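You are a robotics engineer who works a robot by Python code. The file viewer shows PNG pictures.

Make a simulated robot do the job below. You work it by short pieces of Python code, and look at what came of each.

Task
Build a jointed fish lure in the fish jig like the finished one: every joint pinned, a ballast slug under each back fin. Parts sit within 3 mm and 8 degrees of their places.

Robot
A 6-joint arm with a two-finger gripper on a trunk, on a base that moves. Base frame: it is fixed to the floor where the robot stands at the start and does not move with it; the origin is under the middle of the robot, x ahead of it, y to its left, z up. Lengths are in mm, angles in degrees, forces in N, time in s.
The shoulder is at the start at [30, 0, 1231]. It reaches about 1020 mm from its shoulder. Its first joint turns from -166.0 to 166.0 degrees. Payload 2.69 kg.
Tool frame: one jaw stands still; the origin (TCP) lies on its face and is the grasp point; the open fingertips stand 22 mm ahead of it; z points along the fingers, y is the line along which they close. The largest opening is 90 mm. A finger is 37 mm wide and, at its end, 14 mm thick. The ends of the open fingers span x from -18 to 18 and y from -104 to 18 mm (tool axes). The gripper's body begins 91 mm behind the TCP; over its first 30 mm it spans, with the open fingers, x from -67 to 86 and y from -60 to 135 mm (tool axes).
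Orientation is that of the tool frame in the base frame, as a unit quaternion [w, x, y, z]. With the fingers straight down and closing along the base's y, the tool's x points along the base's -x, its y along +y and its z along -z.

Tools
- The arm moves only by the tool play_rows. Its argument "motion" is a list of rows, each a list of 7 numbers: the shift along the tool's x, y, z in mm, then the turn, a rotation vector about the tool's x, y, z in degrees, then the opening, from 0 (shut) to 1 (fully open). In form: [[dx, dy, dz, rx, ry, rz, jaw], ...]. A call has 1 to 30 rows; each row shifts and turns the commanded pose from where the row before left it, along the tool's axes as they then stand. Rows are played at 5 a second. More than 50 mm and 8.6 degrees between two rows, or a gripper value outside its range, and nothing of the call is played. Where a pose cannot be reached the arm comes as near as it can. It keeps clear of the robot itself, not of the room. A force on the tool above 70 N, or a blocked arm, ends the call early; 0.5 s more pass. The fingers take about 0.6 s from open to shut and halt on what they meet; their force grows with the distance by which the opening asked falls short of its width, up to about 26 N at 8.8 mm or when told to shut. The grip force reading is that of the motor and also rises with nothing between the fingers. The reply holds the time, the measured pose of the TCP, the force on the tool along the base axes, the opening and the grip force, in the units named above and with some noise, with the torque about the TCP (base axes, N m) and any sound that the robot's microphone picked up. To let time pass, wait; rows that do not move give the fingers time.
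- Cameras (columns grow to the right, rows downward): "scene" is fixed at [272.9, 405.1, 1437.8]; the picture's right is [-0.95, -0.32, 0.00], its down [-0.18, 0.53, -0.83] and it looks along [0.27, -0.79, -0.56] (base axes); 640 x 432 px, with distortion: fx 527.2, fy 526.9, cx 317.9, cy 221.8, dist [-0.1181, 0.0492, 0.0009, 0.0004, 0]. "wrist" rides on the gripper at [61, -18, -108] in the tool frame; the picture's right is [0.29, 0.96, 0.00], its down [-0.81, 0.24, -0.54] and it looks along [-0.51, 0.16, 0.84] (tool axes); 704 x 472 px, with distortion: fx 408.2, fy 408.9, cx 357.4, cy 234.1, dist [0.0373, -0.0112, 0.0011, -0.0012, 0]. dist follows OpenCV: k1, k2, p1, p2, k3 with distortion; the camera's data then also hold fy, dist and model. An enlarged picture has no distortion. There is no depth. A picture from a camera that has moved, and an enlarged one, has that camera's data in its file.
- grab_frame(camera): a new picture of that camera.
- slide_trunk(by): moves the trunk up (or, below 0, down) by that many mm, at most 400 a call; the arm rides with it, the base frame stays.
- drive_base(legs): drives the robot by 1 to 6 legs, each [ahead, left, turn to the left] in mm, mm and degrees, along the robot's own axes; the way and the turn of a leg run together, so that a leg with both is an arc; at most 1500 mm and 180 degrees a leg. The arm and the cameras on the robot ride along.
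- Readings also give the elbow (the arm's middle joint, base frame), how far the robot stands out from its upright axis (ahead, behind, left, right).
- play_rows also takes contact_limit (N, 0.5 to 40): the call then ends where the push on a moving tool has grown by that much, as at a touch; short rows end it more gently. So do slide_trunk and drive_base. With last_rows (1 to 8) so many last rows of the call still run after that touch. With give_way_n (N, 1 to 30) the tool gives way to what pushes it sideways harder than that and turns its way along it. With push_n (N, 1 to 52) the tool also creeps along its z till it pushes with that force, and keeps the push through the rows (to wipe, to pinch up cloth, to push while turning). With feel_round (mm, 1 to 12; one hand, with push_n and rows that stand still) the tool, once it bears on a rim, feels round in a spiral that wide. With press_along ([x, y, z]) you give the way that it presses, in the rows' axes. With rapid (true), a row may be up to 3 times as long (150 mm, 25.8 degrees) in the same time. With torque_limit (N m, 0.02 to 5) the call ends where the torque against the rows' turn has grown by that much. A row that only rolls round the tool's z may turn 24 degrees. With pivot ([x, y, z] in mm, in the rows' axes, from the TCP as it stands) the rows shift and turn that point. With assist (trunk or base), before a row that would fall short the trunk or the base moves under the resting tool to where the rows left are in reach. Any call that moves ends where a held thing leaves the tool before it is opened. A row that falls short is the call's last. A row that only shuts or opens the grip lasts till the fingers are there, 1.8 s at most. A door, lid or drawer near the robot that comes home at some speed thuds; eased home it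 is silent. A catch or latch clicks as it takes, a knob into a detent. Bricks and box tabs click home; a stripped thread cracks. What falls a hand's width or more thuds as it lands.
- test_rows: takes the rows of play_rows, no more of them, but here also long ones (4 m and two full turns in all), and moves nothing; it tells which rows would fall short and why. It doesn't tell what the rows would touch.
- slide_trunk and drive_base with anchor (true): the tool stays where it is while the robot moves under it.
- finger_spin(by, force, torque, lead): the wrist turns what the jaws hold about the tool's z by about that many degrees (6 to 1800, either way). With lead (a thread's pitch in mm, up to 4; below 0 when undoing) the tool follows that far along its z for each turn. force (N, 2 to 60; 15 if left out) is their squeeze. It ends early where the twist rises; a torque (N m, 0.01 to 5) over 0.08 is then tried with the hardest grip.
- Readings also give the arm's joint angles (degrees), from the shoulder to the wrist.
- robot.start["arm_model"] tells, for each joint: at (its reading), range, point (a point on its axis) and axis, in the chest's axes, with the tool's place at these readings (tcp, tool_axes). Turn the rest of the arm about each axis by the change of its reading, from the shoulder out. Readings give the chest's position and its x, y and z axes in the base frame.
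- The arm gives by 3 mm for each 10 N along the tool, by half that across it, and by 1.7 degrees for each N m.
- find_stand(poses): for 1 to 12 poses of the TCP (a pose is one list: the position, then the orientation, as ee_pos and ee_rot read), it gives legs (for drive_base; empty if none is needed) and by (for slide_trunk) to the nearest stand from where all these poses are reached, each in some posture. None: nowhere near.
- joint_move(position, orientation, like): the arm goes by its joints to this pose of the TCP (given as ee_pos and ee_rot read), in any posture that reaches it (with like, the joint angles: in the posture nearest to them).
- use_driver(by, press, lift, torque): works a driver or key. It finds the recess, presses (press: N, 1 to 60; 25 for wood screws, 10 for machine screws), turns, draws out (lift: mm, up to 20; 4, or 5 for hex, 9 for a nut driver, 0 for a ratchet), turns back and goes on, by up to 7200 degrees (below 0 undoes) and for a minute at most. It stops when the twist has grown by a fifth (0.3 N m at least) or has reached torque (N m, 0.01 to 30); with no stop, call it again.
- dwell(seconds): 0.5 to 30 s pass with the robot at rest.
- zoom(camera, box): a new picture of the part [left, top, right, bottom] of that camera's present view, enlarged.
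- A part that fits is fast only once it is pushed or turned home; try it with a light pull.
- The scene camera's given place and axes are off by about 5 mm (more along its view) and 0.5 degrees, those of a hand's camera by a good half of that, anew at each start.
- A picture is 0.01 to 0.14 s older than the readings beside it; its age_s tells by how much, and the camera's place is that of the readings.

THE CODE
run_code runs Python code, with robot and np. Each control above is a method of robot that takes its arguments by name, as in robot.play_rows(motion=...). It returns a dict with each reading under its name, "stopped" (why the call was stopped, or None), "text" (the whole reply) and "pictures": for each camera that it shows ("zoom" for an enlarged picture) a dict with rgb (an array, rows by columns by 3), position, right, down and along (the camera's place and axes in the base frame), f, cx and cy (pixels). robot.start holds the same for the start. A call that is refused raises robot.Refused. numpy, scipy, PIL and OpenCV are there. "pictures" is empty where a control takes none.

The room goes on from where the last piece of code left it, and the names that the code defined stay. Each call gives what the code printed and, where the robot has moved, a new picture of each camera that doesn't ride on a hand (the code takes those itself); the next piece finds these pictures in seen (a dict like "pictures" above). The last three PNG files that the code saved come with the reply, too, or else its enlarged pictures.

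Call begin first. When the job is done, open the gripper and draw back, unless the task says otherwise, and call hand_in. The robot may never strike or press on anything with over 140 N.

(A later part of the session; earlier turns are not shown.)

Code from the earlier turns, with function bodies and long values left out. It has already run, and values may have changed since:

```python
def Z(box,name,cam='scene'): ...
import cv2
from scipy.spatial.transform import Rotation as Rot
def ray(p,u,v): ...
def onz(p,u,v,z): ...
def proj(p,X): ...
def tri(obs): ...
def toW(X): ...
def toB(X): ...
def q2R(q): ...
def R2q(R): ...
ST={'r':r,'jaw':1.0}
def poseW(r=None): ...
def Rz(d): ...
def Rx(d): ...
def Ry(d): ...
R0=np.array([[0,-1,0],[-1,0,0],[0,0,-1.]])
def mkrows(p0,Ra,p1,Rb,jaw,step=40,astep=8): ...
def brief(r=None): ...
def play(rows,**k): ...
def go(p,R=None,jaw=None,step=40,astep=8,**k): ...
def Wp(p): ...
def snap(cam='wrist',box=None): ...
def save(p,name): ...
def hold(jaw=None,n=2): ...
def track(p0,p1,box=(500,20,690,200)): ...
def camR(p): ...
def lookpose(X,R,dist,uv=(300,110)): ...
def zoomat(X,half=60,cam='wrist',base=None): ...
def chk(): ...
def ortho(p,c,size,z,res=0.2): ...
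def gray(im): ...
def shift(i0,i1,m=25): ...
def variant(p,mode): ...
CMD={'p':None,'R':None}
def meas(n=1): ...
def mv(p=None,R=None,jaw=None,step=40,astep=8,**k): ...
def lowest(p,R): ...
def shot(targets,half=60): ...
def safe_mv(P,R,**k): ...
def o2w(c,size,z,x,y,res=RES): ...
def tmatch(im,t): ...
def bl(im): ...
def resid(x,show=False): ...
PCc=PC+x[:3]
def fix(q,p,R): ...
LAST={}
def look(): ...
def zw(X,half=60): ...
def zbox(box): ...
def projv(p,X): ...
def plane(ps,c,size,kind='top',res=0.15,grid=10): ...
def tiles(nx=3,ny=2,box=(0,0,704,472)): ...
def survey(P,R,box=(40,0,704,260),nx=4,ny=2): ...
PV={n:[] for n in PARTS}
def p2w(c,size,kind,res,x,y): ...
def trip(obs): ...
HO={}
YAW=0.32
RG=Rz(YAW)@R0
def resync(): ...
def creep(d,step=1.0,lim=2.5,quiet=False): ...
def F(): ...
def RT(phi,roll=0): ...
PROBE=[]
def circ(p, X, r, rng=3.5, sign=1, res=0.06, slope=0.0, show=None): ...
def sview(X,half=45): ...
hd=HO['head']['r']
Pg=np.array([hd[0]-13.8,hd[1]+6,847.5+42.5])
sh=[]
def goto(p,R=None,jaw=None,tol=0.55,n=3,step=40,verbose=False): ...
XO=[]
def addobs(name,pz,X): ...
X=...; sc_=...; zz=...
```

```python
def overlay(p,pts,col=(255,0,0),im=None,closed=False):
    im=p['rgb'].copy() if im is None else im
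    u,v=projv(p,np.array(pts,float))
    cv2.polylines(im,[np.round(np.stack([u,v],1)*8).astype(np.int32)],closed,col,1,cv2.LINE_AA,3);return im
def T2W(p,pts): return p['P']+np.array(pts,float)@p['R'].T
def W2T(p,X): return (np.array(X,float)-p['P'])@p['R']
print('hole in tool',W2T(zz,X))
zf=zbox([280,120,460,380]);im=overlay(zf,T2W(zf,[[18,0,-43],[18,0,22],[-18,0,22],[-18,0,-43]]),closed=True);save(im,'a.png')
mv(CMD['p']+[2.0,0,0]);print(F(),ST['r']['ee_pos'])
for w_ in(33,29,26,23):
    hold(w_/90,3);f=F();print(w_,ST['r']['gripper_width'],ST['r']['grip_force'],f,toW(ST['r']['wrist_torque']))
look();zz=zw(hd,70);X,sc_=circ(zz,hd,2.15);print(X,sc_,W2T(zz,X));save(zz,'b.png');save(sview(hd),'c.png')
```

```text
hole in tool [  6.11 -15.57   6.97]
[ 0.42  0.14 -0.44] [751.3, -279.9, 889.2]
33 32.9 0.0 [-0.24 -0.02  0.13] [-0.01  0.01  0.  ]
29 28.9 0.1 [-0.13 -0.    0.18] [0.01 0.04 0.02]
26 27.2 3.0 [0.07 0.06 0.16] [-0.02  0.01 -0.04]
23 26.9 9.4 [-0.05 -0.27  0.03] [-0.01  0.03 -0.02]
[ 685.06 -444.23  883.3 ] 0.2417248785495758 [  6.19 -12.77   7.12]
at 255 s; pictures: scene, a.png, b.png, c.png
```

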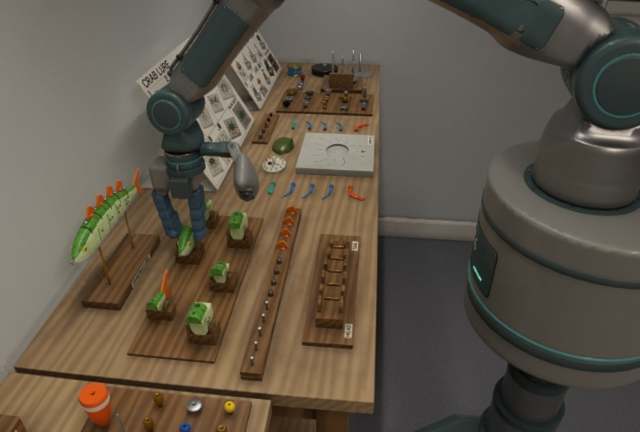

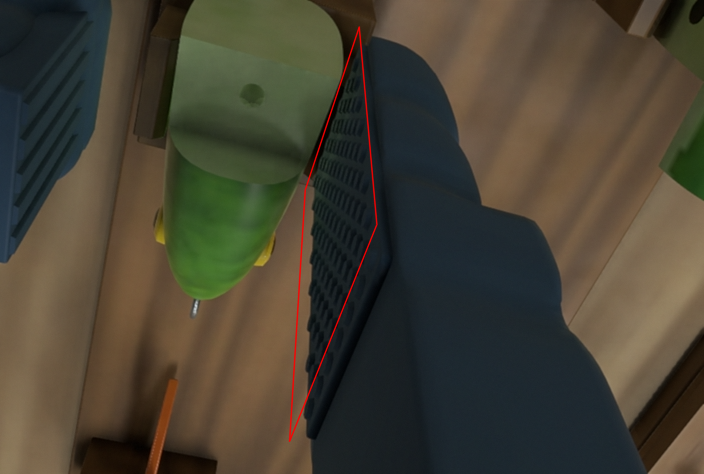

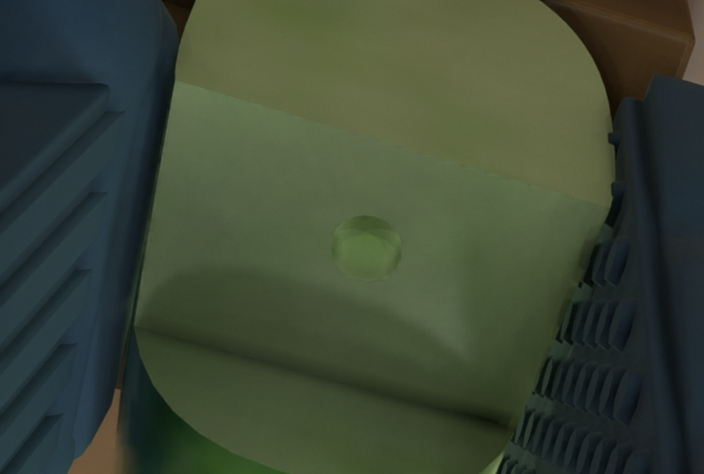

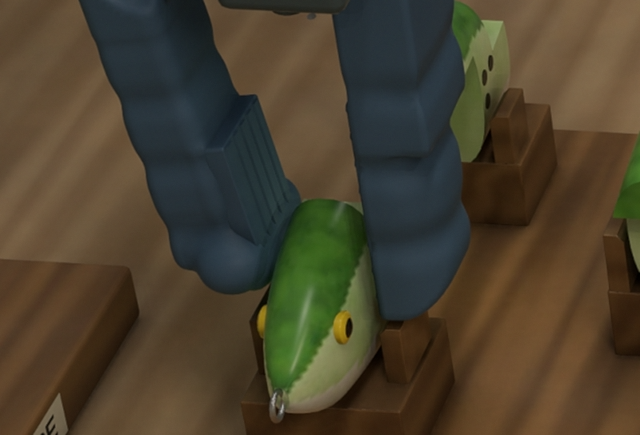

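```python
hold(22/90,2) if False else None
BOX=[245,95,385,230]
look();g0=zbox(BOX);Pgrasp=LAST['p'].copy();print(Pgrasp)
mv(CMD['p']+[0,0,6],step=2);mv(CMD['p']+[0,0,60],step=15)
look();g1=zbox(BOX);print(F(),ST['r']['gripper_width'],ST['r']['grip_force'])
def JA(b): return 405.0+(-270-b)*0.0057
JH=[np.array([JA(-303.8-36*k),-303.8-36*k,0]) for k in range(5)]
JF=851.2;HF=847.5
def placepose(hole_tool,k,zh):
    return np.array([JH[k][0],JH[k][1],zh])-RG@hole_tool
ht=np.array([6.2,-12.8,7.1]);Pp=placepose(ht,0,883.3-HF+JF);print(Pp)
mv([Pp[0],Pp[1],960],RG)
goto(Pp+[0,0,24],RG,step=15);g2=zbox(BOX);print(LAST['p'])
save(np.hstack([g0['rgb'],g1['rgb'],g2['rgb']]),'a.png')
save(LAST['b'],'b.png');save(sview([405,-300,870]),'c.png')
```

```text
[ 672.22 -438.2   890.45]
[ 0.2 -0.1 -0.6] 26.9 9.7
[ 392.36 -297.67  894.1 ]
[ 391.31 -298.76  917.33]
at 266 s; pictures: scene, b.png, c.png
```

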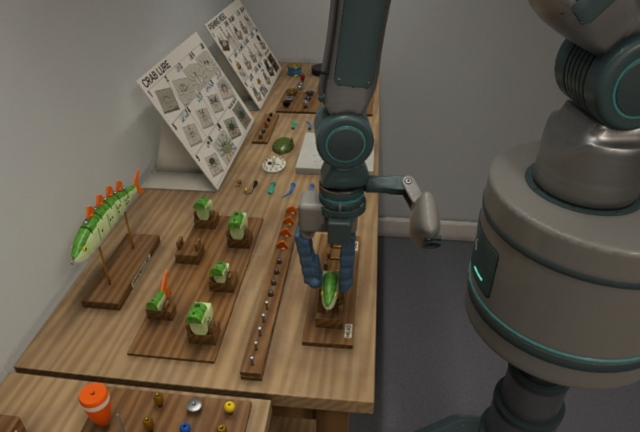

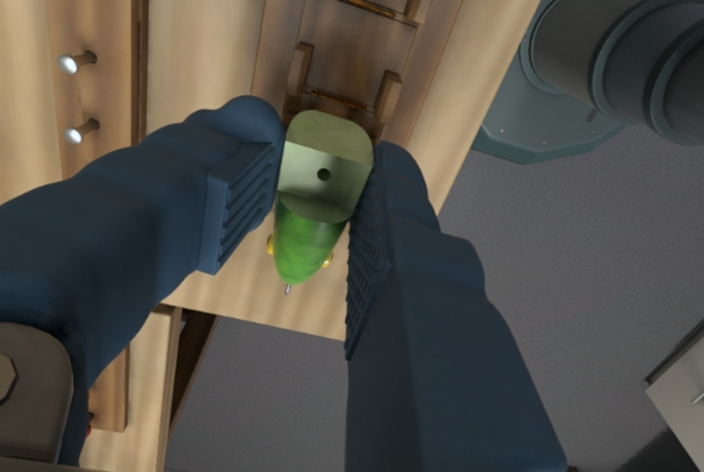

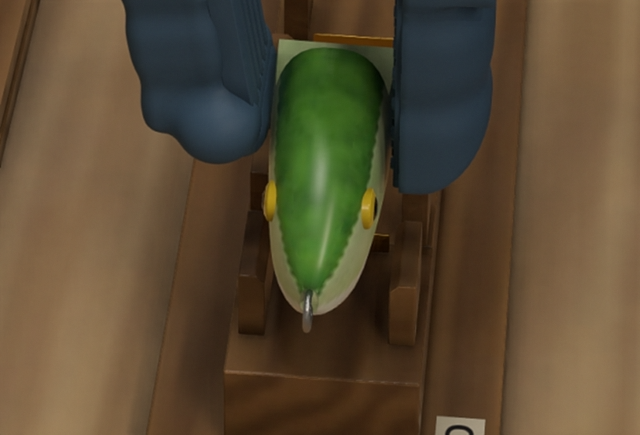

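```python
save(np.hstack([g0['rgb'],g2['rgb']]),'a.png')
def inhand(p,ht,r=2.15,show=None):
    X,s_=circ(p,T2W(p,ht),r,2.5,show=show);return W2T(p,X),s_
print(inhand(g2,ht))
zj=zbox([250,0,440,130])
save(np.hstack([plane(zj,[405,-360,JF],(70,56),'top',0.1,5),plane(g2,T2W(g2,ht),(30,56),'top',0.1,5)]),'b.png')
```

```text
(array([  6.08, -12.98,   7.1 ]), 0.8877408504486084)
at 266 s; pictures: a.png, b.png
```

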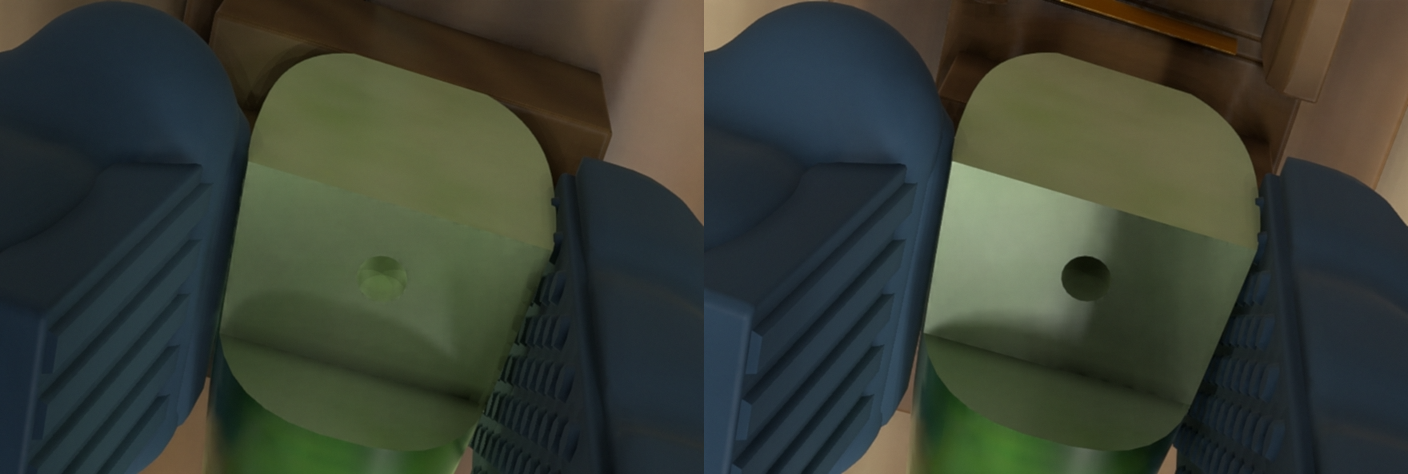

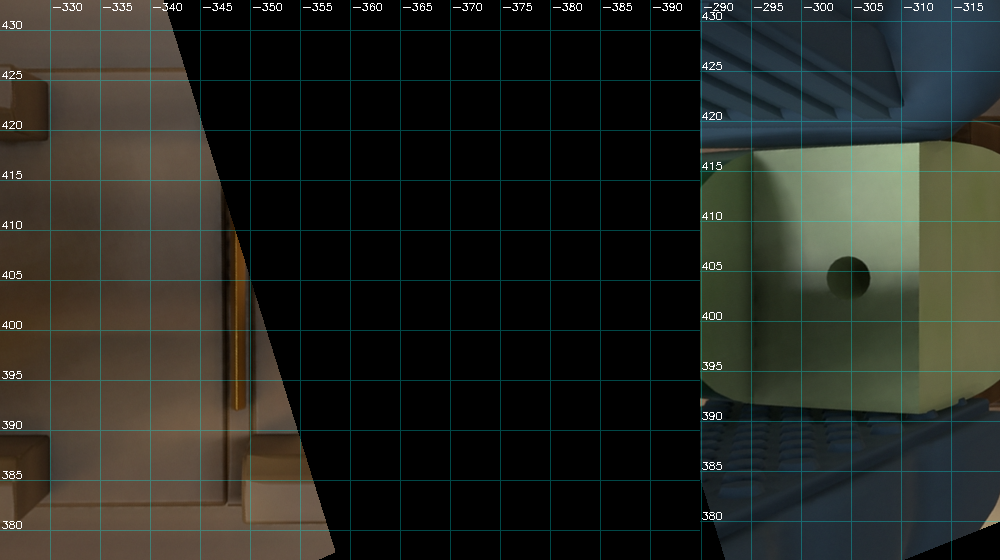

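```python
def jigcheck(k,ht,name='a.png',extra=None):
    look();z1=zbox([255,30,425,145]);g=zbox(BOX)
    h,s_=inhand(g,ht);Xh=T2W(g,h)
    rb=-312.1-36*k
    a=plane(z1,[405.5,rb-6,JF],(36,56),'top',0.1,5);b_=plane(g,[405.5,Xh[1]-3,Xh[2]],(30,56),'top',0.1,5)
    sv=sview([405,rb+10,870],40)['rgb'];sv=np.vstack([sv,np.zeros((560-sv.shape[0],sv.shape[1],3),np.uint8)])
    save(np.hstack([a,b_,sv]),name);print('hole',Xh,round(s_,2),'tool',h,'want',JH[k],'rib',rb,'P',LAST['p'])
    return Xh
print(creep([0,0,-16],2.0,2.5),F())
jigcheck(0,ht)
```

```text
False [-0.22 -0.14 -0.48]
hole [ 402.88 -302.55  892.77] 0.87 tool [  6.08 -13.04   7.1 ] want [ 405.19 -303.8     0.  ] rib -312.1 P [ 389.81 -296.62  899.95]
at 269 s; pictures: scene, a.png
```

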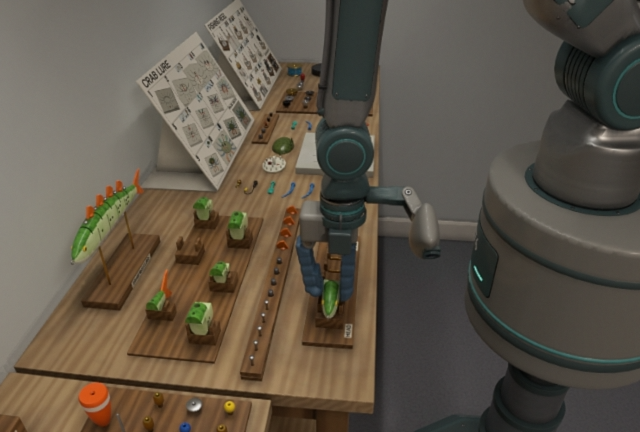

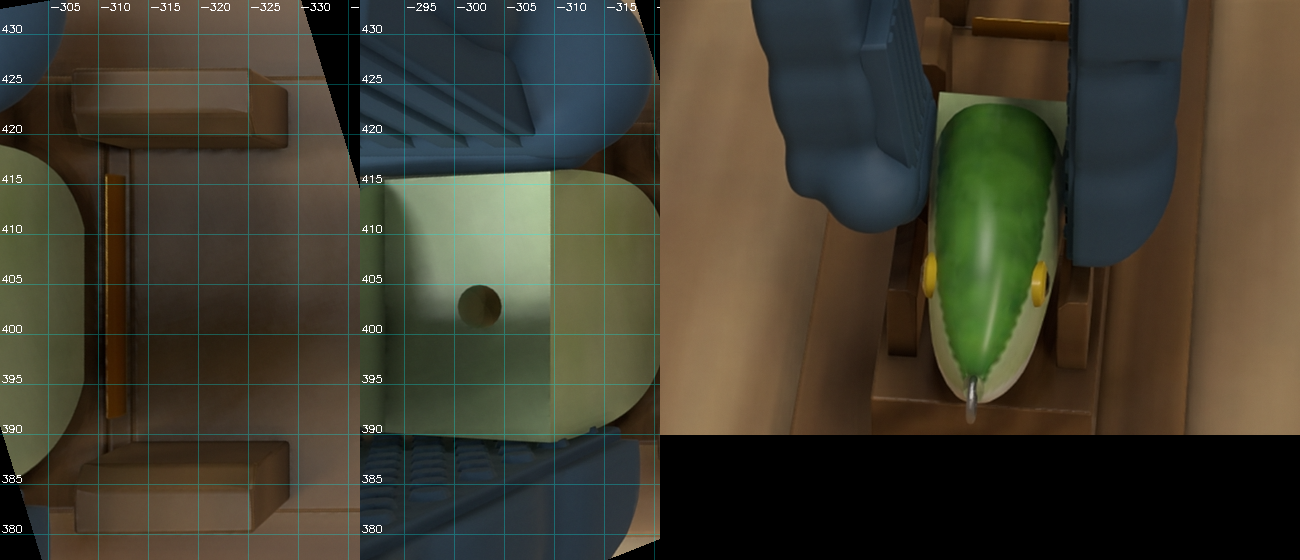

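```python
mv(CMD['p']+[1.0,-1.0,0]);print(F())
print(creep([0,0,-10],0.7,2.0),F())
jigcheck(0,ht)
```

```text
[ 0.1  -0.37 -0.56]
  touch: stopped in row 9: the force on the tool changed by as much as was asked; the commanded pos p [ 392.18 -298.77  896.22] F [ 0.4   0.42 -0.2 ] mean [ 0.07  0.93 -0.48]
True [ 0.03  1.25 -0.38]
hole [ 405.26 -304.68  889.03] 0.78 tool [  6.08 -13.04   7.1 ] want [ 405.19 -303.8     0.  ] rib -312.1 P [ 392.18 -298.77  896.22]
at 274 s; pictures: scene, a.png
```

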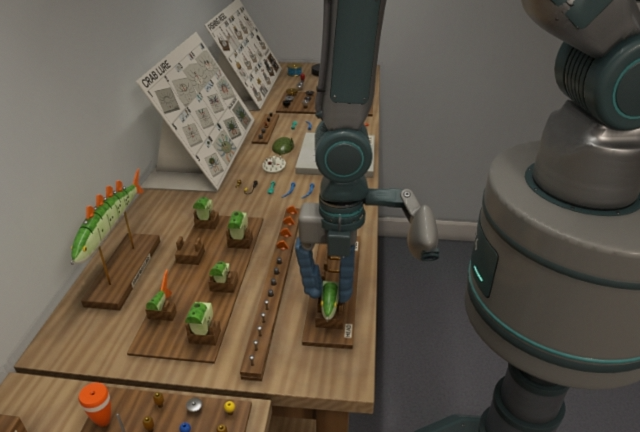

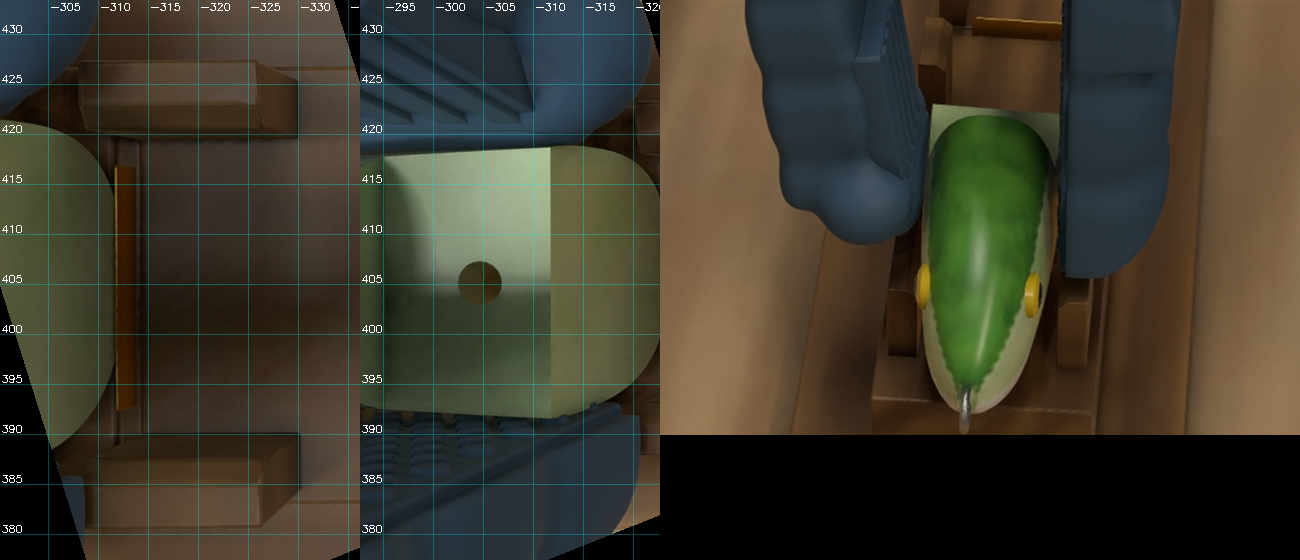

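```python
mv(CMD['p']+[-0.2,0.4,0]);print(F())
print(creep([0,0,-5],0.6,3.0),F(),ST['r']['wrist_torque'])
jigcheck(0,ht)
```

```text
[ 0.04  0.28 -0.53]
  touch: stopped in row 7: the force on the tool changed by as much as was asked; the commanded pos p [ 392.27 -297.86  893.57] F [ 0.06 -0.63  0.6 ] mean [0.09 0.06 0.52]
True [ 0.24 -0.26  0.41] [-0.03, -0.02, 0.03]
hole [ 405.36 -303.76  886.42] 0.71 tool [  6.08 -13.1    7.1 ] want [ 405.19 -303.8     0.  ] rib -312.1 P [ 392.21 -297.85  893.57]
at 279 s; pictures: scene, a.png
```

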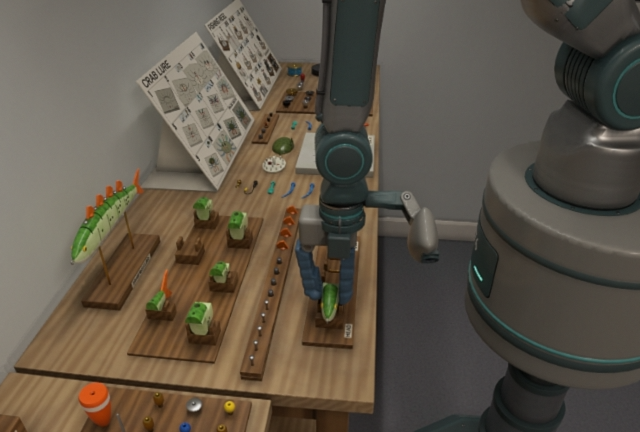

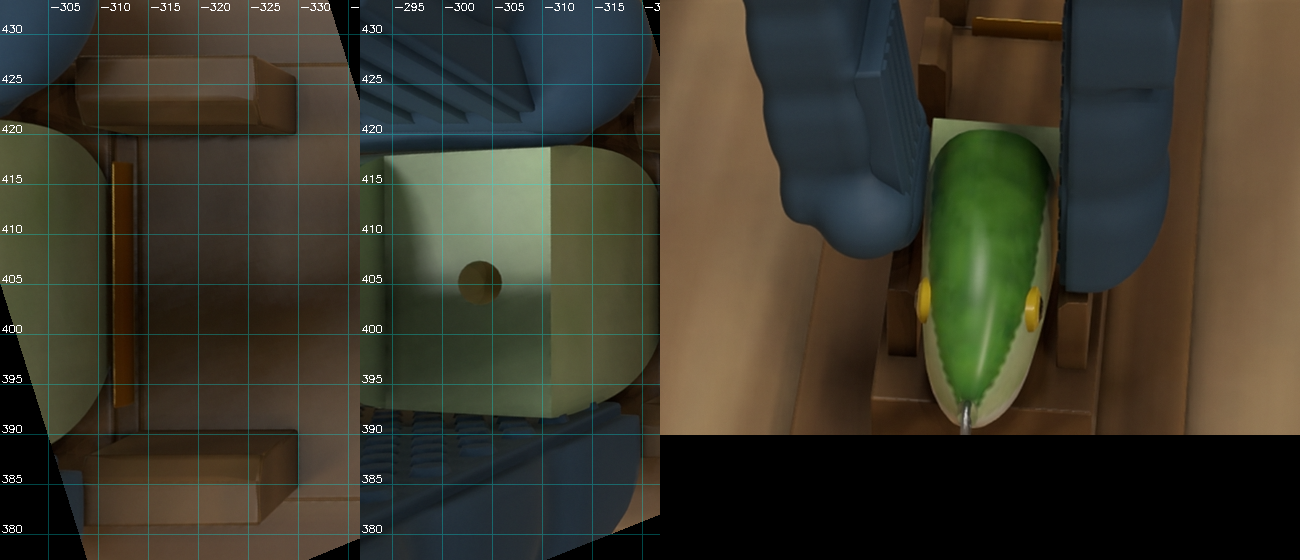

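```python
def release(w_,back=2.0,up=50):
    hold(w_/90,3);mv(CMD['p']+[-back,0,0.5]);mv(CMD['p']+[0,0,12],step=4);mv(CMD['p']+[0,0,up-12],step=20)
release(37)
look();zz=zw([405,-305,887],70);X,s_=circ(zz,[405.2,-303.8,886.6],2.15);print(X,s_)
save(np.hstack([plane(zz,[405.5,-303,886.6],(50,56),'top',0.1,5),plane(zz,[405.5,-315,JF],(50,56),'top',0.1,5)]),'a.png')
def approach(n,half,zg,db=6.5,jaw=0.46,R=None):
    R=RG if R is None else R
    hd=HO[n]['r'];Pg=np.array([hd[0]-half,hd[1]+db,zg])
    mv([CMD['p'][0],CMD['p'][1],max(CMD['p'][2],955)]);mv([Pg[0]-3,Pg[1],955],R,jaw=jaw)
    goto(Pg+[-3,0,35],R,step=15,n=1,tol=1)
    zz=zw(hd,70);X,s_=circ(zz,hd,2.15);print('seen',X,round(s_,2),'model',hd);addobs(n,zz,X)
    mv(Pg+[-3,0,0],R,step=6);look();zz=zw(hd,70);X,s_=circ(zz,hd,2.15);h=W2T(zz,X);print('seen',X,round(s_,2),'tool',h,F())
    save(np.hstack([zbox(BOX)['rgb'][:435],sview(hd)['rgb'][:435]]),'b.png')
    return h
h=approach('s1',13.7,890.5,db=4)
```

```text
[ 405.26 -303.74  886.6 ] 0.9438570737838745
seen [ 601.24 -494.74  887.01] 0.8 model [ 601.54 -495.82  887.01]
seen [ 601.18 -496.6   887.01] 0.43 tool [  6.12 -14.12   3.81] [-0.11 -0.34  0.14]
at 291 s; pictures: scene, a.png, b.png
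```

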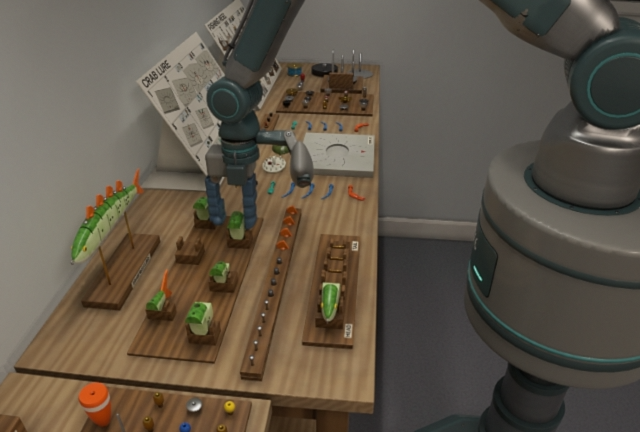

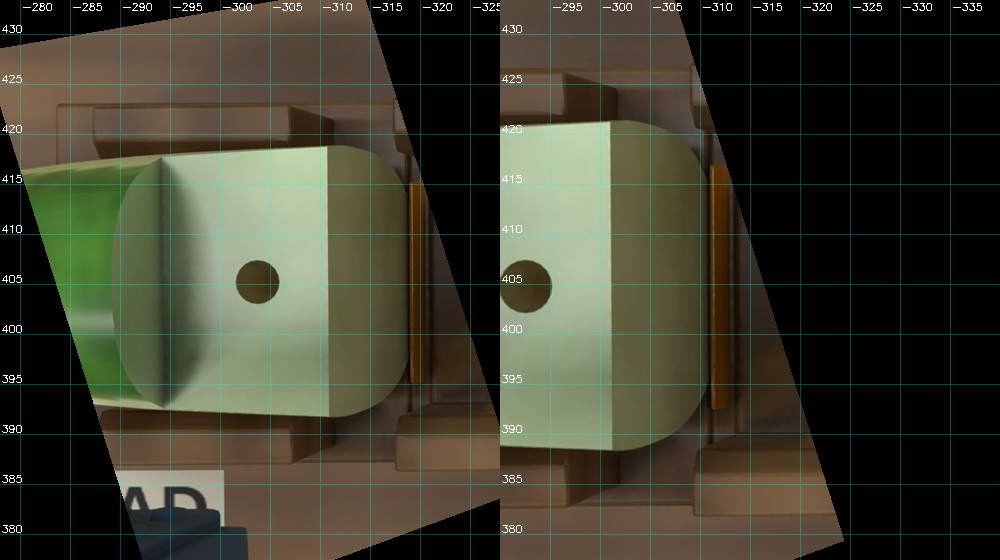

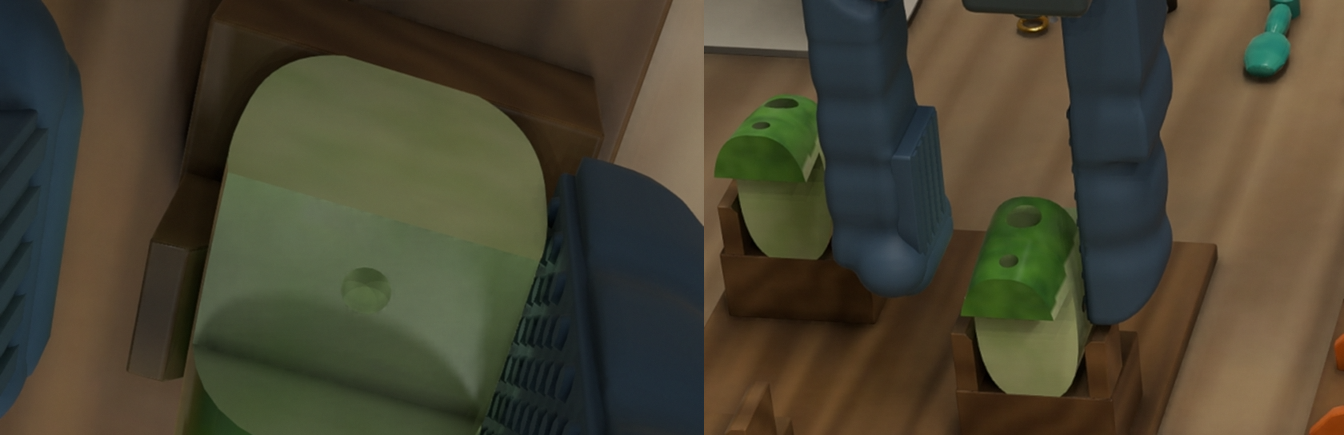

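```python
def grab(n,w0,sq=4.5):
    hold((w0+4)/90,2)
    for w_ in(w0-0.5,w0-sq):
        hold(w_/90,3);f=F();print(' ask',w_,'is',ST['r']['gripper_width'],'g',ST['r']['grip_force'],f)
    look();g0=zbox(BOX);hd=HO[n]['r'];X,s_=circ(g0,hd,2.15);h=W2T(g0,X);print('gripped',X,round(s_,2),h,LAST['p'])
    return g0,h
def carry(k,h,zp,g0,up=26):
    mv(CMD['p']+[0,0,6],step=2);mv([CMD['p'][0],CMD['p'][1],965],step=15)
    Pp=np.array([JH[k][0]-0.5,JH[k][1],0])-RG@h;Pp[2]=zp
    mv([Pp[0],Pp[1]-3,965],RG);goto(Pp+[0,-3,50],RG,step=15,n=2,tol=0.8);g=zbox(BOX);h2,s_=inhand(g,h);print('in hand',h2,round(s_,2),F(),ST['r']['gripper_width'],'Pp',Pp)
    save(np.hstack([g0['rgb'],g['rgb']]),'b.png')
    return Pp,h2
g0,h=grab('s1',28.5)
zp=LAST['p'][2]+3.2
Pp,h=carry(1,h,zp,g0)
mv(Pp+[0,-1.5,24],step=6);jigcheck(1,h)
```

```text
ask 28.0 is 28.5 g 2.3 [-0.05  0.14  0.61]
 ask 24.0 is 27.7 g 11.7 [ 0.14 -0.48  0.76]
gripped [ 600.04 -495.34  887.01] 0.36 [  6.03 -13.61   3.44] [ 586.37 -489.45  890.49]
in hand [  5.91 -13.74   3.44] 0.94 [-0.36 -0.11 -0.34] 27.7 Pp [ 391.25 -333.84  893.69]
hole [ 405.05 -342.22  912.23] 0.93 tool [  5.91 -13.74   3.44] want [ 405.4 -339.8    0. ] rib -348.1 P [ 391.25 -336.45  915.63]
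at 305 s; pictures: scene, b.png, a.png
```

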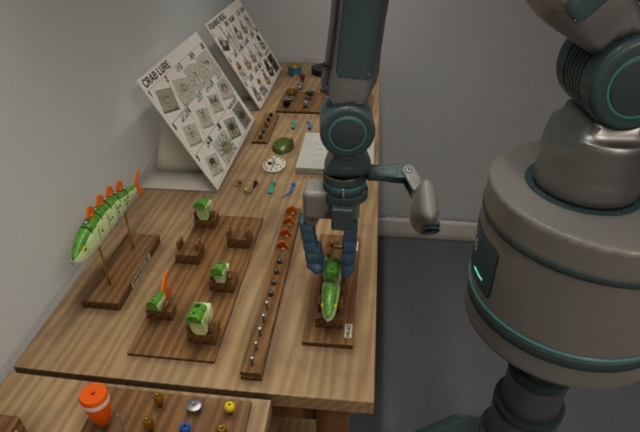

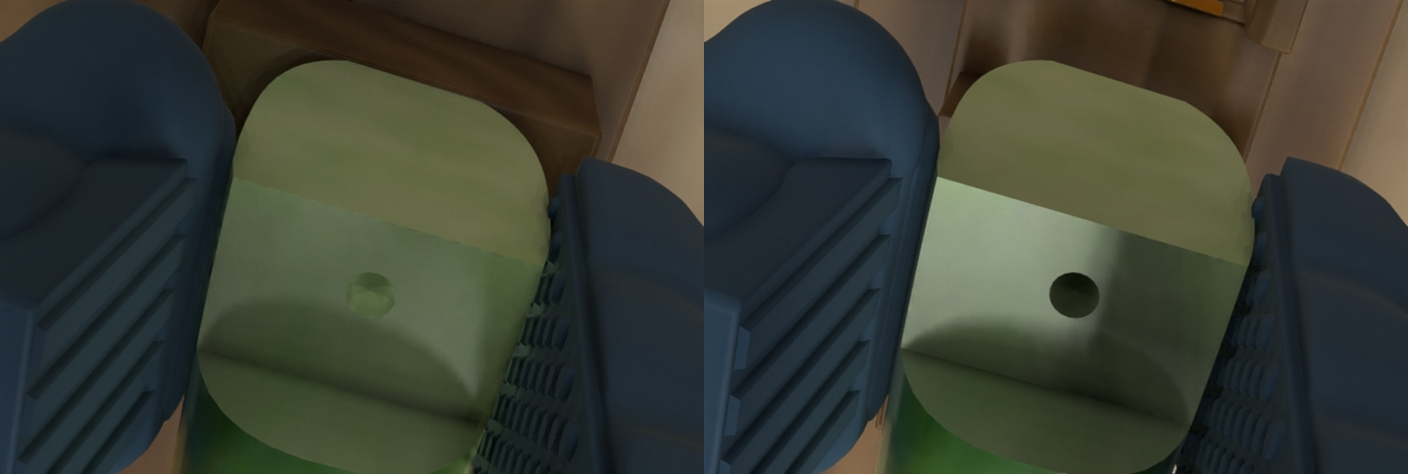

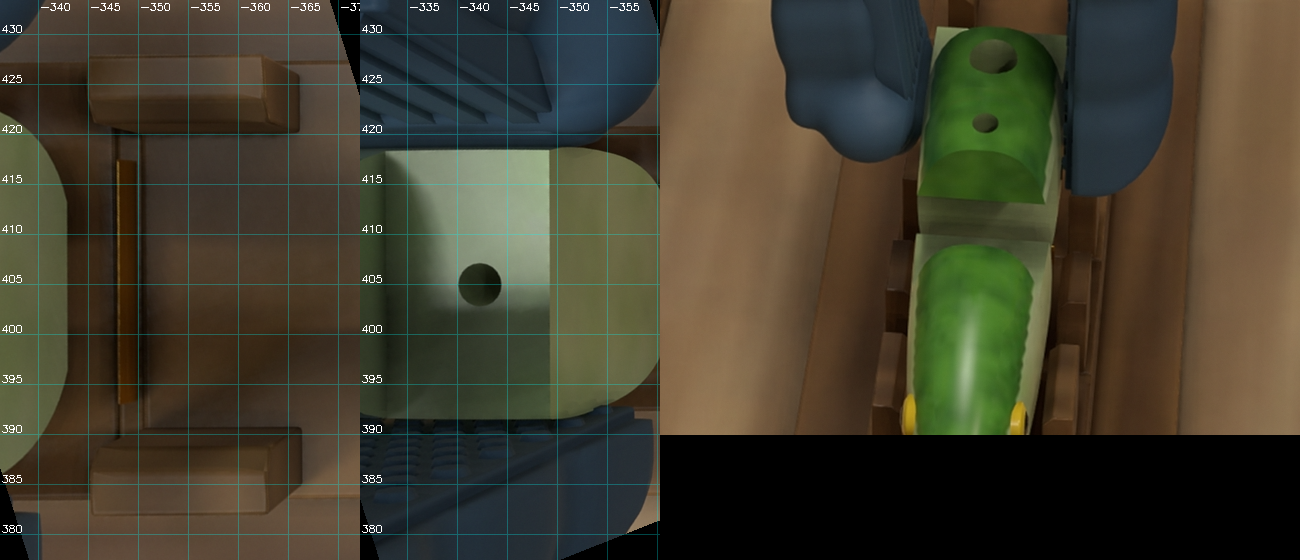

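```python
def rib(z1,k):
    rb=-312.1-36*k;c=[405.5,rb,JF];sz=(12,34)
    im=plane(z1,c,sz,'top',0.05,0).astype(float)
    q=cv2.GaussianBlur((im[...,2]+4)/(im[...,0]+4),(0,0),1.5)
    wood=np.median(q);lo=np.percentile(q,3);m=(q<0.5*(wood+lo))&(im[...,0]>25)
    n,lab,st,_=cv2.connectedComponentsWithStats(m.astype(np.uint8));j=1+np.argmax(st[1:,4]);m=lab==j
    ys=np.where(m.sum(1)>8)[0];xs=np.where(m.sum(0)>200)[0]
    X=p2w(c,sz,'top',0.05,xs[-1],(ys[0]+ys[-1])/2)
    return X+[0,0.7,0],(ys[-1]-ys[0])*0.05,(xs[-1]-xs[0])*0.05
def segerr(k,h):
    look();z1=zbox([255,30,425,145]);g=zbox(BOX);h2,s_=inhand(g,h)
    if s_<0.5 or np.abs(h2-h).max()>0.6: print('   in-hand',h2,s_)
    Xh=T2W(g,h if s_<0.5 else h2);Xr,L,T_=rib(z1,k);e=Xh-(Xr+[-0.05,8.3,0]);print('  err',e[:2],'rib',Xr[:2],round(L,1),round(T_,1),'z',round(LAST['p'][2],1),F());return e*[1,1,0]
def align(k,h,tol=0.4,n=3):
    for i in range(n+1):
        e=segerr(k,h)
        if np.abs(e).max()<tol or i==n or np.abs(e).max()>4: break
        mv(CMD['p']-0.7*e)
    return e
align(1,h)
print(creep([0,0,zp+8-LAST['p'][2]],2.0,2.5));align(1,h)
print(creep([0,0,-11],0.7,3.0));segerr(1,h);print('expected z',zp)
jigcheck(1,h)
```

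```text
err [-0.17 -1.45] rib [ 405.27 -349.08] 24.3 1.7 z 915.6 [-0.02  0.   -0.46]
  err [-0.32 -0.45] rib [ 405.25 -348.13] 24.4 1.6 z 915.8 [-0.06 -0.13 -0.07]
  err [-0.32 -0.45] rib [ 405.25 -348.13] 24.4 2.0 z 915.8 [-0.14  0.07 -0.07]
  err [0.52 0.17] rib [ 405.23 -348.03] 24.3 1.6 z 915.6 [ 0.14  0.18 -0.52]
False
  err [0.46 0.19] rib [ 404.55 -348.18] 24.5 1.8 z 902.2 [ 0.39  0.34 -0.74]
  err [0.43 0.19] rib [ 404.57 -348.18] 24.4 1.8 z 902.2 [ 0.01  0.33 -0.7 ]
  err [0.43 0.2 ] rib [ 404.57 -348.18] 24.4 1.8 z 902.2 [ 0.03 -0.05 -0.34]
  err [-0.61  0.39] rib [ 404.93 -349.08] 24.3 1.8 z 902.6 [-0.04 -0.2  -0.38]
  touch: stopped in row 13: the force on the tool changed by as much as was asked; the commanded po p [ 391.07 -333.97  895.96] F [0.12 0.08 0.  ] mean [ 0.57 -0.43 -0.05]
True
  err [-0.17 -0.07] rib [ 405.1  -347.98] 24.7 1.8 z 896.0 [ 0.39 -0.46  0.02]
expected z 893.6900418841566
hole [ 404.88 -339.75  892.56] 0.92 tool [  5.91 -13.74   3.44] want [ 405.4 -339.8    0. ] rib -348.1 P [ 391.07 -333.97  895.96]
at 323 s; pictures: scene, a.png
```

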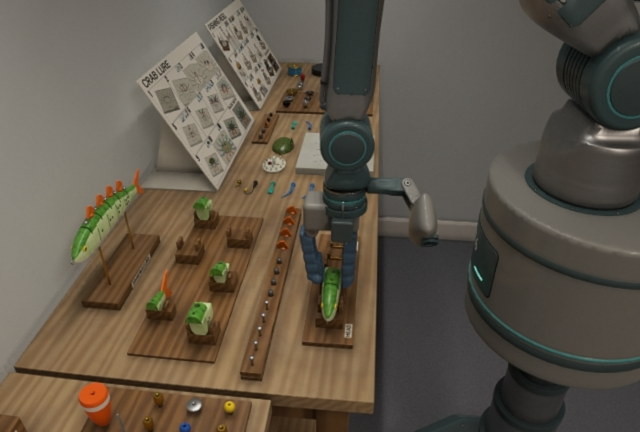

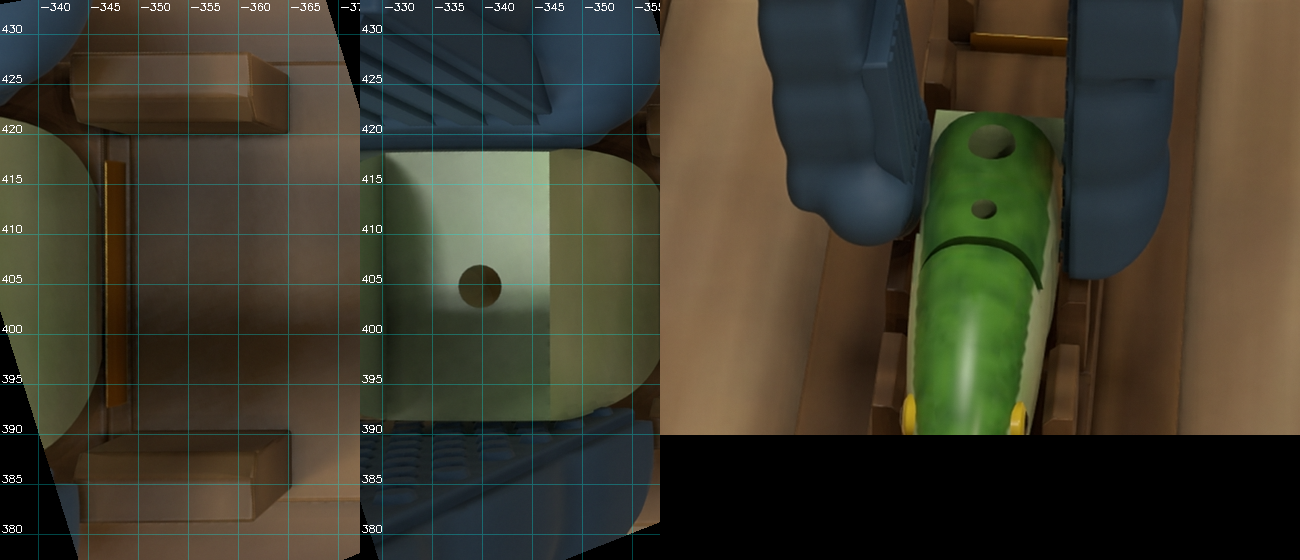

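```python
def FT():
    ST['r']=robot.dwell(seconds=0.8);return toW(ST['r']['mean force']),toW(ST['r']['wrist_torque'])
def stepdown(n,dz=0.8,lim=3.5,d=(0,0)):
    for i in range(n):
        mv(CMD['p']+[d[0],d[1],-dz]);f,t=FT();print('   z',round(poseW()[0][2],1),'cmd',round(CMD['p'][2],1),f,t)
        if np.linalg.norm(f)>lim: return True
    return False
stepdown(5);segerr(1,h);jigcheck(1,h)
```

```text
z 897.7 cmd 895.2 [ 0.21 -0.48  3.38] [-0.   -0.01  0.03]
   z 897.7 cmd 894.4 [-0.26 -0.91  3.61] [-0.02 -0.05 -0.02]
  err [-0.19 -0.05] rib [ 405.02 -347.98] 24.7 1.8 z 896.0 [ 0.2  -0.04  2.86]
hole [ 404.84 -339.74  892.56] 0.92 tool [  5.91 -13.74   3.44] want [ 405.4 -339.8    0. ] rib -348.1 P [ 391.03 -333.96  895.96]
at 327 s; pictures: scene, a.png
```

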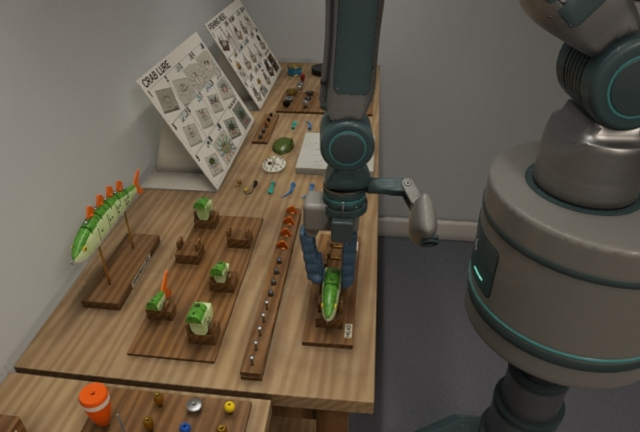

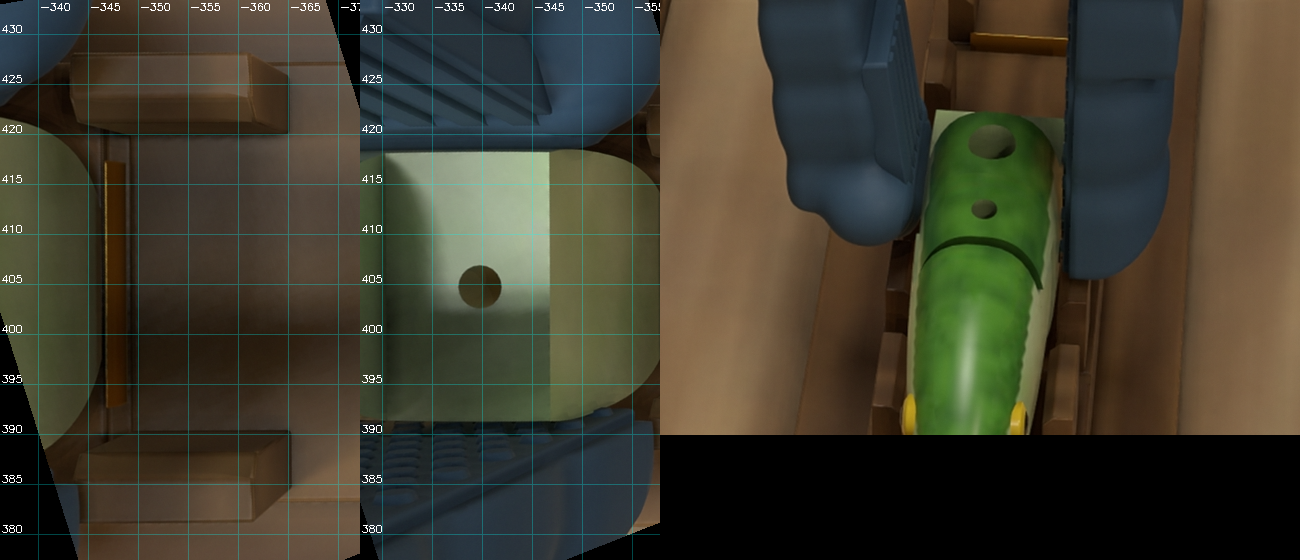

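```python
mv(CMD['p']+[0,0,1.0]);release(38)
def topview(X,dist=175,uv=(330,45),R=None,half=60,n=1):
    R=RG if R is None else R
    X=np.array(X,float);cam=X+[0,0,dist]
    Rt=Rx(-14)@R
    goto(cam-Rt@PCc,Rt,n=n,tol=1.0);return zw(X,half)
mv(CMD['p']+[0,0,20])
zz=topview([405.2,-303.8,890],190);save(zz,'a.png');print(zz['position'])
save(plane(zw([405.2,-320,890],110),[405.5,-320,890],(80,56),'top',0.1,5),'b.png')
```

```text
[ 405.07 -305.25 1079.79]
at 335 s; pictures: scene, a.png, b.png
```

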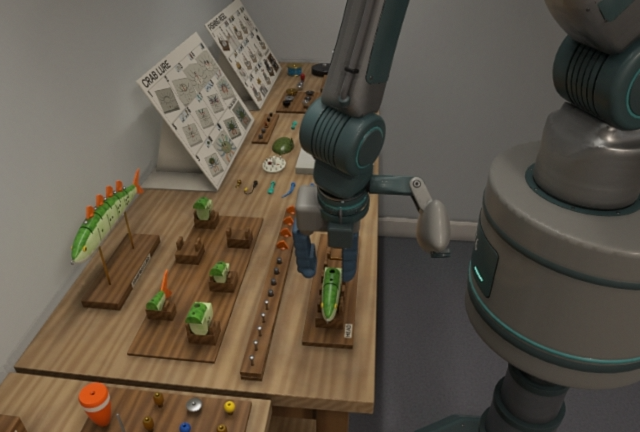

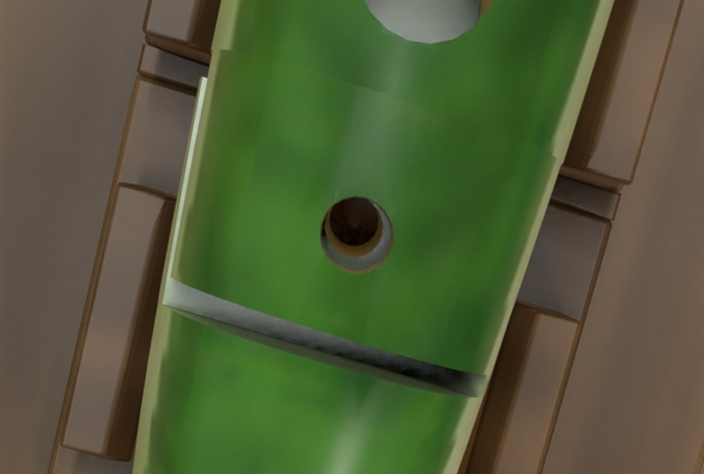

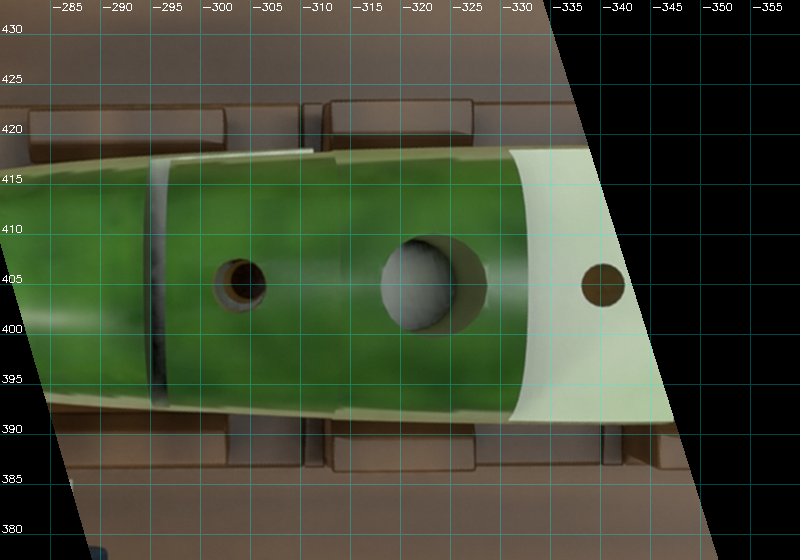

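```python
def approach(n,half,zg,db=5,jaw=0.47,R=None,cl=4):
    R=RG if R is None else R
    hd=HO[n]['r'];Pg=np.array([hd[0]-half,hd[1]+db,zg])
    mv([CMD['p'][0],CMD['p'][1],max(CMD['p'][2],955)]);mv([Pg[0]-cl,Pg[1],955],R,jaw=jaw)
    goto(Pg+[-cl,0,35],R,step=15,n=2,tol=0.8)
    zz=zw(hd,70);X,s_=circ(zz,hd,2.15);print('seen',X,round(s_,2),'model',hd,'P',LAST['p']);addobs(n,zz,X)
    t=creep(Pg+[-cl,0,0]-CMD['p'],3.0,3.0)
    look();zz=zw(hd,70);X,s_=circ(zz,hd,2.15);h=W2T(zz,X);print('seen',X,round(s_,2),'tool',h,'P',LAST['p'],F())
    d=(X[0]-half)-LAST['p'][0];print('shift',d)
    if not t and 0<d<7:
        mv(CMD['p']+[d,0,0],step=1.5);look();zz=zw(hd,70);X,s_=circ(zz,hd,2.15);h=W2T(zz,X);print('seen',X,round(s_,2),'tool',h,F())
    save(np.hstack([zbox(BOX)['rgb'][:435],sview(hd)['rgb'][:435]]),'b.png')
    return h
mv(CMD['p']+[0,0,10],RG)
h=approach('s2',13.7,890.5)
```

```text
seen [ 600.39 -241.41  885.45] 0.63 model [ 599.31 -241.05  885.45] P [ 582.24 -236.7   925.4 ]
seen [ 599.43 -241.23  885.45] 0.19 tool [  5.94 -17.91   6.27] P [ 581.5  -235.43  891.77] [0.13 0.23 0.06]
shift 4.236574387723863
seen [ 595.83 -243.45  885.45] 0.12 tool [ 6.63 -9.97  4.66] [ 0.03 -0.07 -0.09]
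at 346 s; pictures: scene, b.png
```

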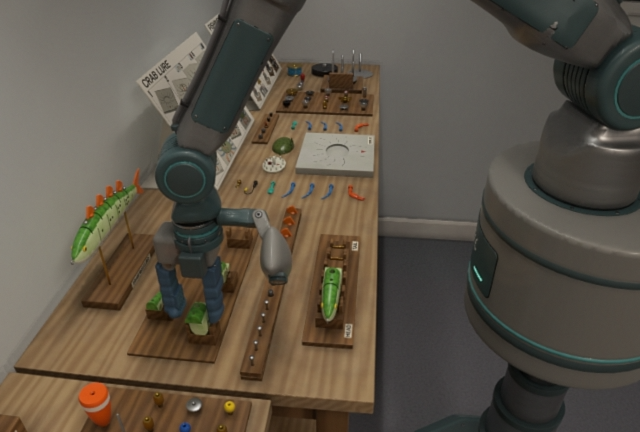

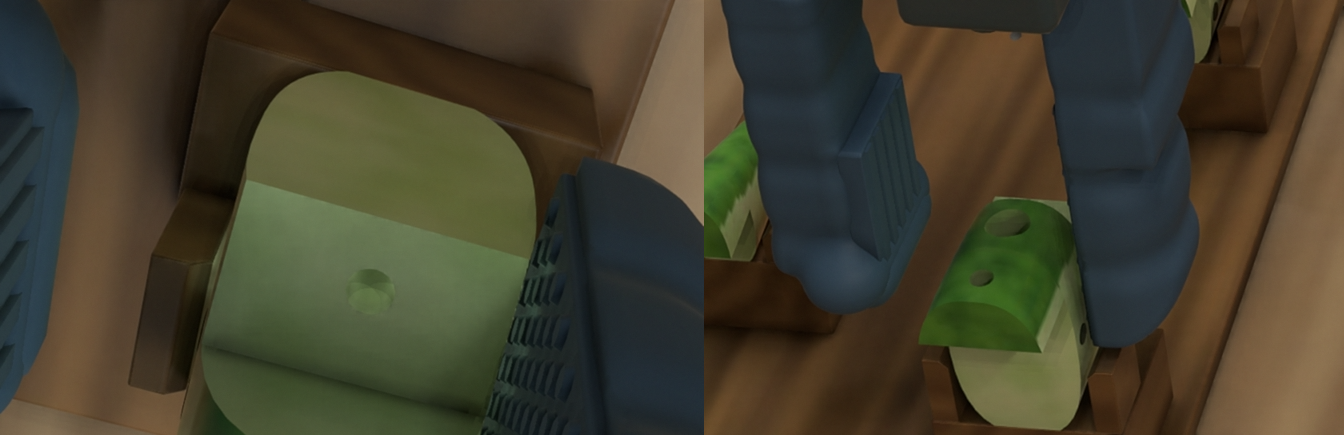

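```python
def circ(p,X,r,rng=3.5,sign=0,res=0.06,slope=0.0,show=None):
    X=np.array(X,float);n=int((rng+r+1.5)/res);g=np.arange(-n,n+1)*res
    A,B=np.meshgrid(X[0]-g,X[1]-g,indexing='ij');Q=np.stack([A,B,X[2]+slope*(B-X[1])],-1)
    u,v=projv(p,Q);im=cv2.remap(p['rgb'],u.astype(np.float32),v.astype(np.float32),cv2.INTER_CUBIC,borderMode=cv2.BORDER_REPLICATE)
    gi=cv2.GaussianBlur(np.log(im.astype(np.float32)+8),(0,0),1.8);gx=cv2.Sobel(gi,cv2.CV_32F,1,0);gy=cv2.Sobel(gi,cv2.CV_32F,0,1)
    xx_=(gx*gx).mean(2);yy_=(gy*gy).mean(2);xy_=(gx*gy).mean(2);m2=xx_+yy_;k=1/(np.sqrt(m2)+0.04)**2
    c2=((xx_-yy_)*k).astype(np.float32);s2=(2*xy_*k).astype(np.float32)
    m=int(r/res)+5;yy,xx=np.mgrid[-m:m+1,-m:m+1];rr=np.hypot(xx,yy)+1e-6;wt=np.exp(-0.5*((rr-r/res)/1.5)**2);wt/=wt.sum();th=np.arctan2(yy,xx)
    sc=cv2.filter2D(c2,-1,(wt*np.cos(2*th)).astype(np.float32))+cv2.filter2D(s2,-1,(wt*np.sin(2*th)).astype(np.float32))
    k=int(rng/res);sub=sc[n-k:n+k+1,n-k:n+k+1];i,j=np.unravel_index(np.argmax(sub),sub.shape)
    if show is not None:
        cv2.circle(im,(int(n-k+j),int(n-k+i)),int(round(r/res)),(255,0,0),1);show.append(im)
    return Q[n-k+i,n-k+j],float(sub[i,j])
zz=zw(HO['s2']['r'],70);X,s_=circ(zz,HO['s2']['r'],2.15);print(X,s_,W2T(zz,X))
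g0,h=grab('s2',28.3)
zp=HO['s2']['r'][2]+h[2]+3.2
Pp,h=carry(2,h,zp,g0)
creep(Pp+[0,-1.0,24]-CMD['p'],4,3);align(2,h,0.5,2);jigcheck(2,h)
```

```text
[ 599.61 -242.49  885.45] 0.4224555194377899 [  5.69 -13.75   4.65]
 ask 27.8 is 28.0 g 0.0 [-0.07  0.19 -0.18]
 ask 23.8 is 26.6 g 9.4 [0.28 0.33 0.44]
gripped [ 599.55 -241.71  885.45] 0.43 [  5.89 -13.19   5.05] [ 586.35 -235.9   890.58]
in hand [  5.89 -13.19   5.05] 0.89 [-0.07  0.3  -0.26] 26.6 Pp [ 391.88 -369.98  893.7 ]
  err [ 0.54 -0.42] rib [ 404.68 -384.43] 24.3 2.0 z 919.2 [-0.33 -0.42 -0.21]
  err [-0.6  -0.69] rib [ 405.1  -383.78] 24.4 1.6 z 919.3 [-0.2  -0.07 -0.5 ]
  err [0.19 0.4 ] rib [ 405.65 -384.23] 24.4 1.6 z 919.0 [ 0.23  0.01 -0.73]
hole [ 405.79 -375.53  913.99] 0.88 tool [  5.89 -13.19   5.05] want [ 405.6 -375.8    0. ] rib -384.1 P [ 392.57 -369.71  919.03]
at 367 s; pictures: scene, b.png, a.png
```

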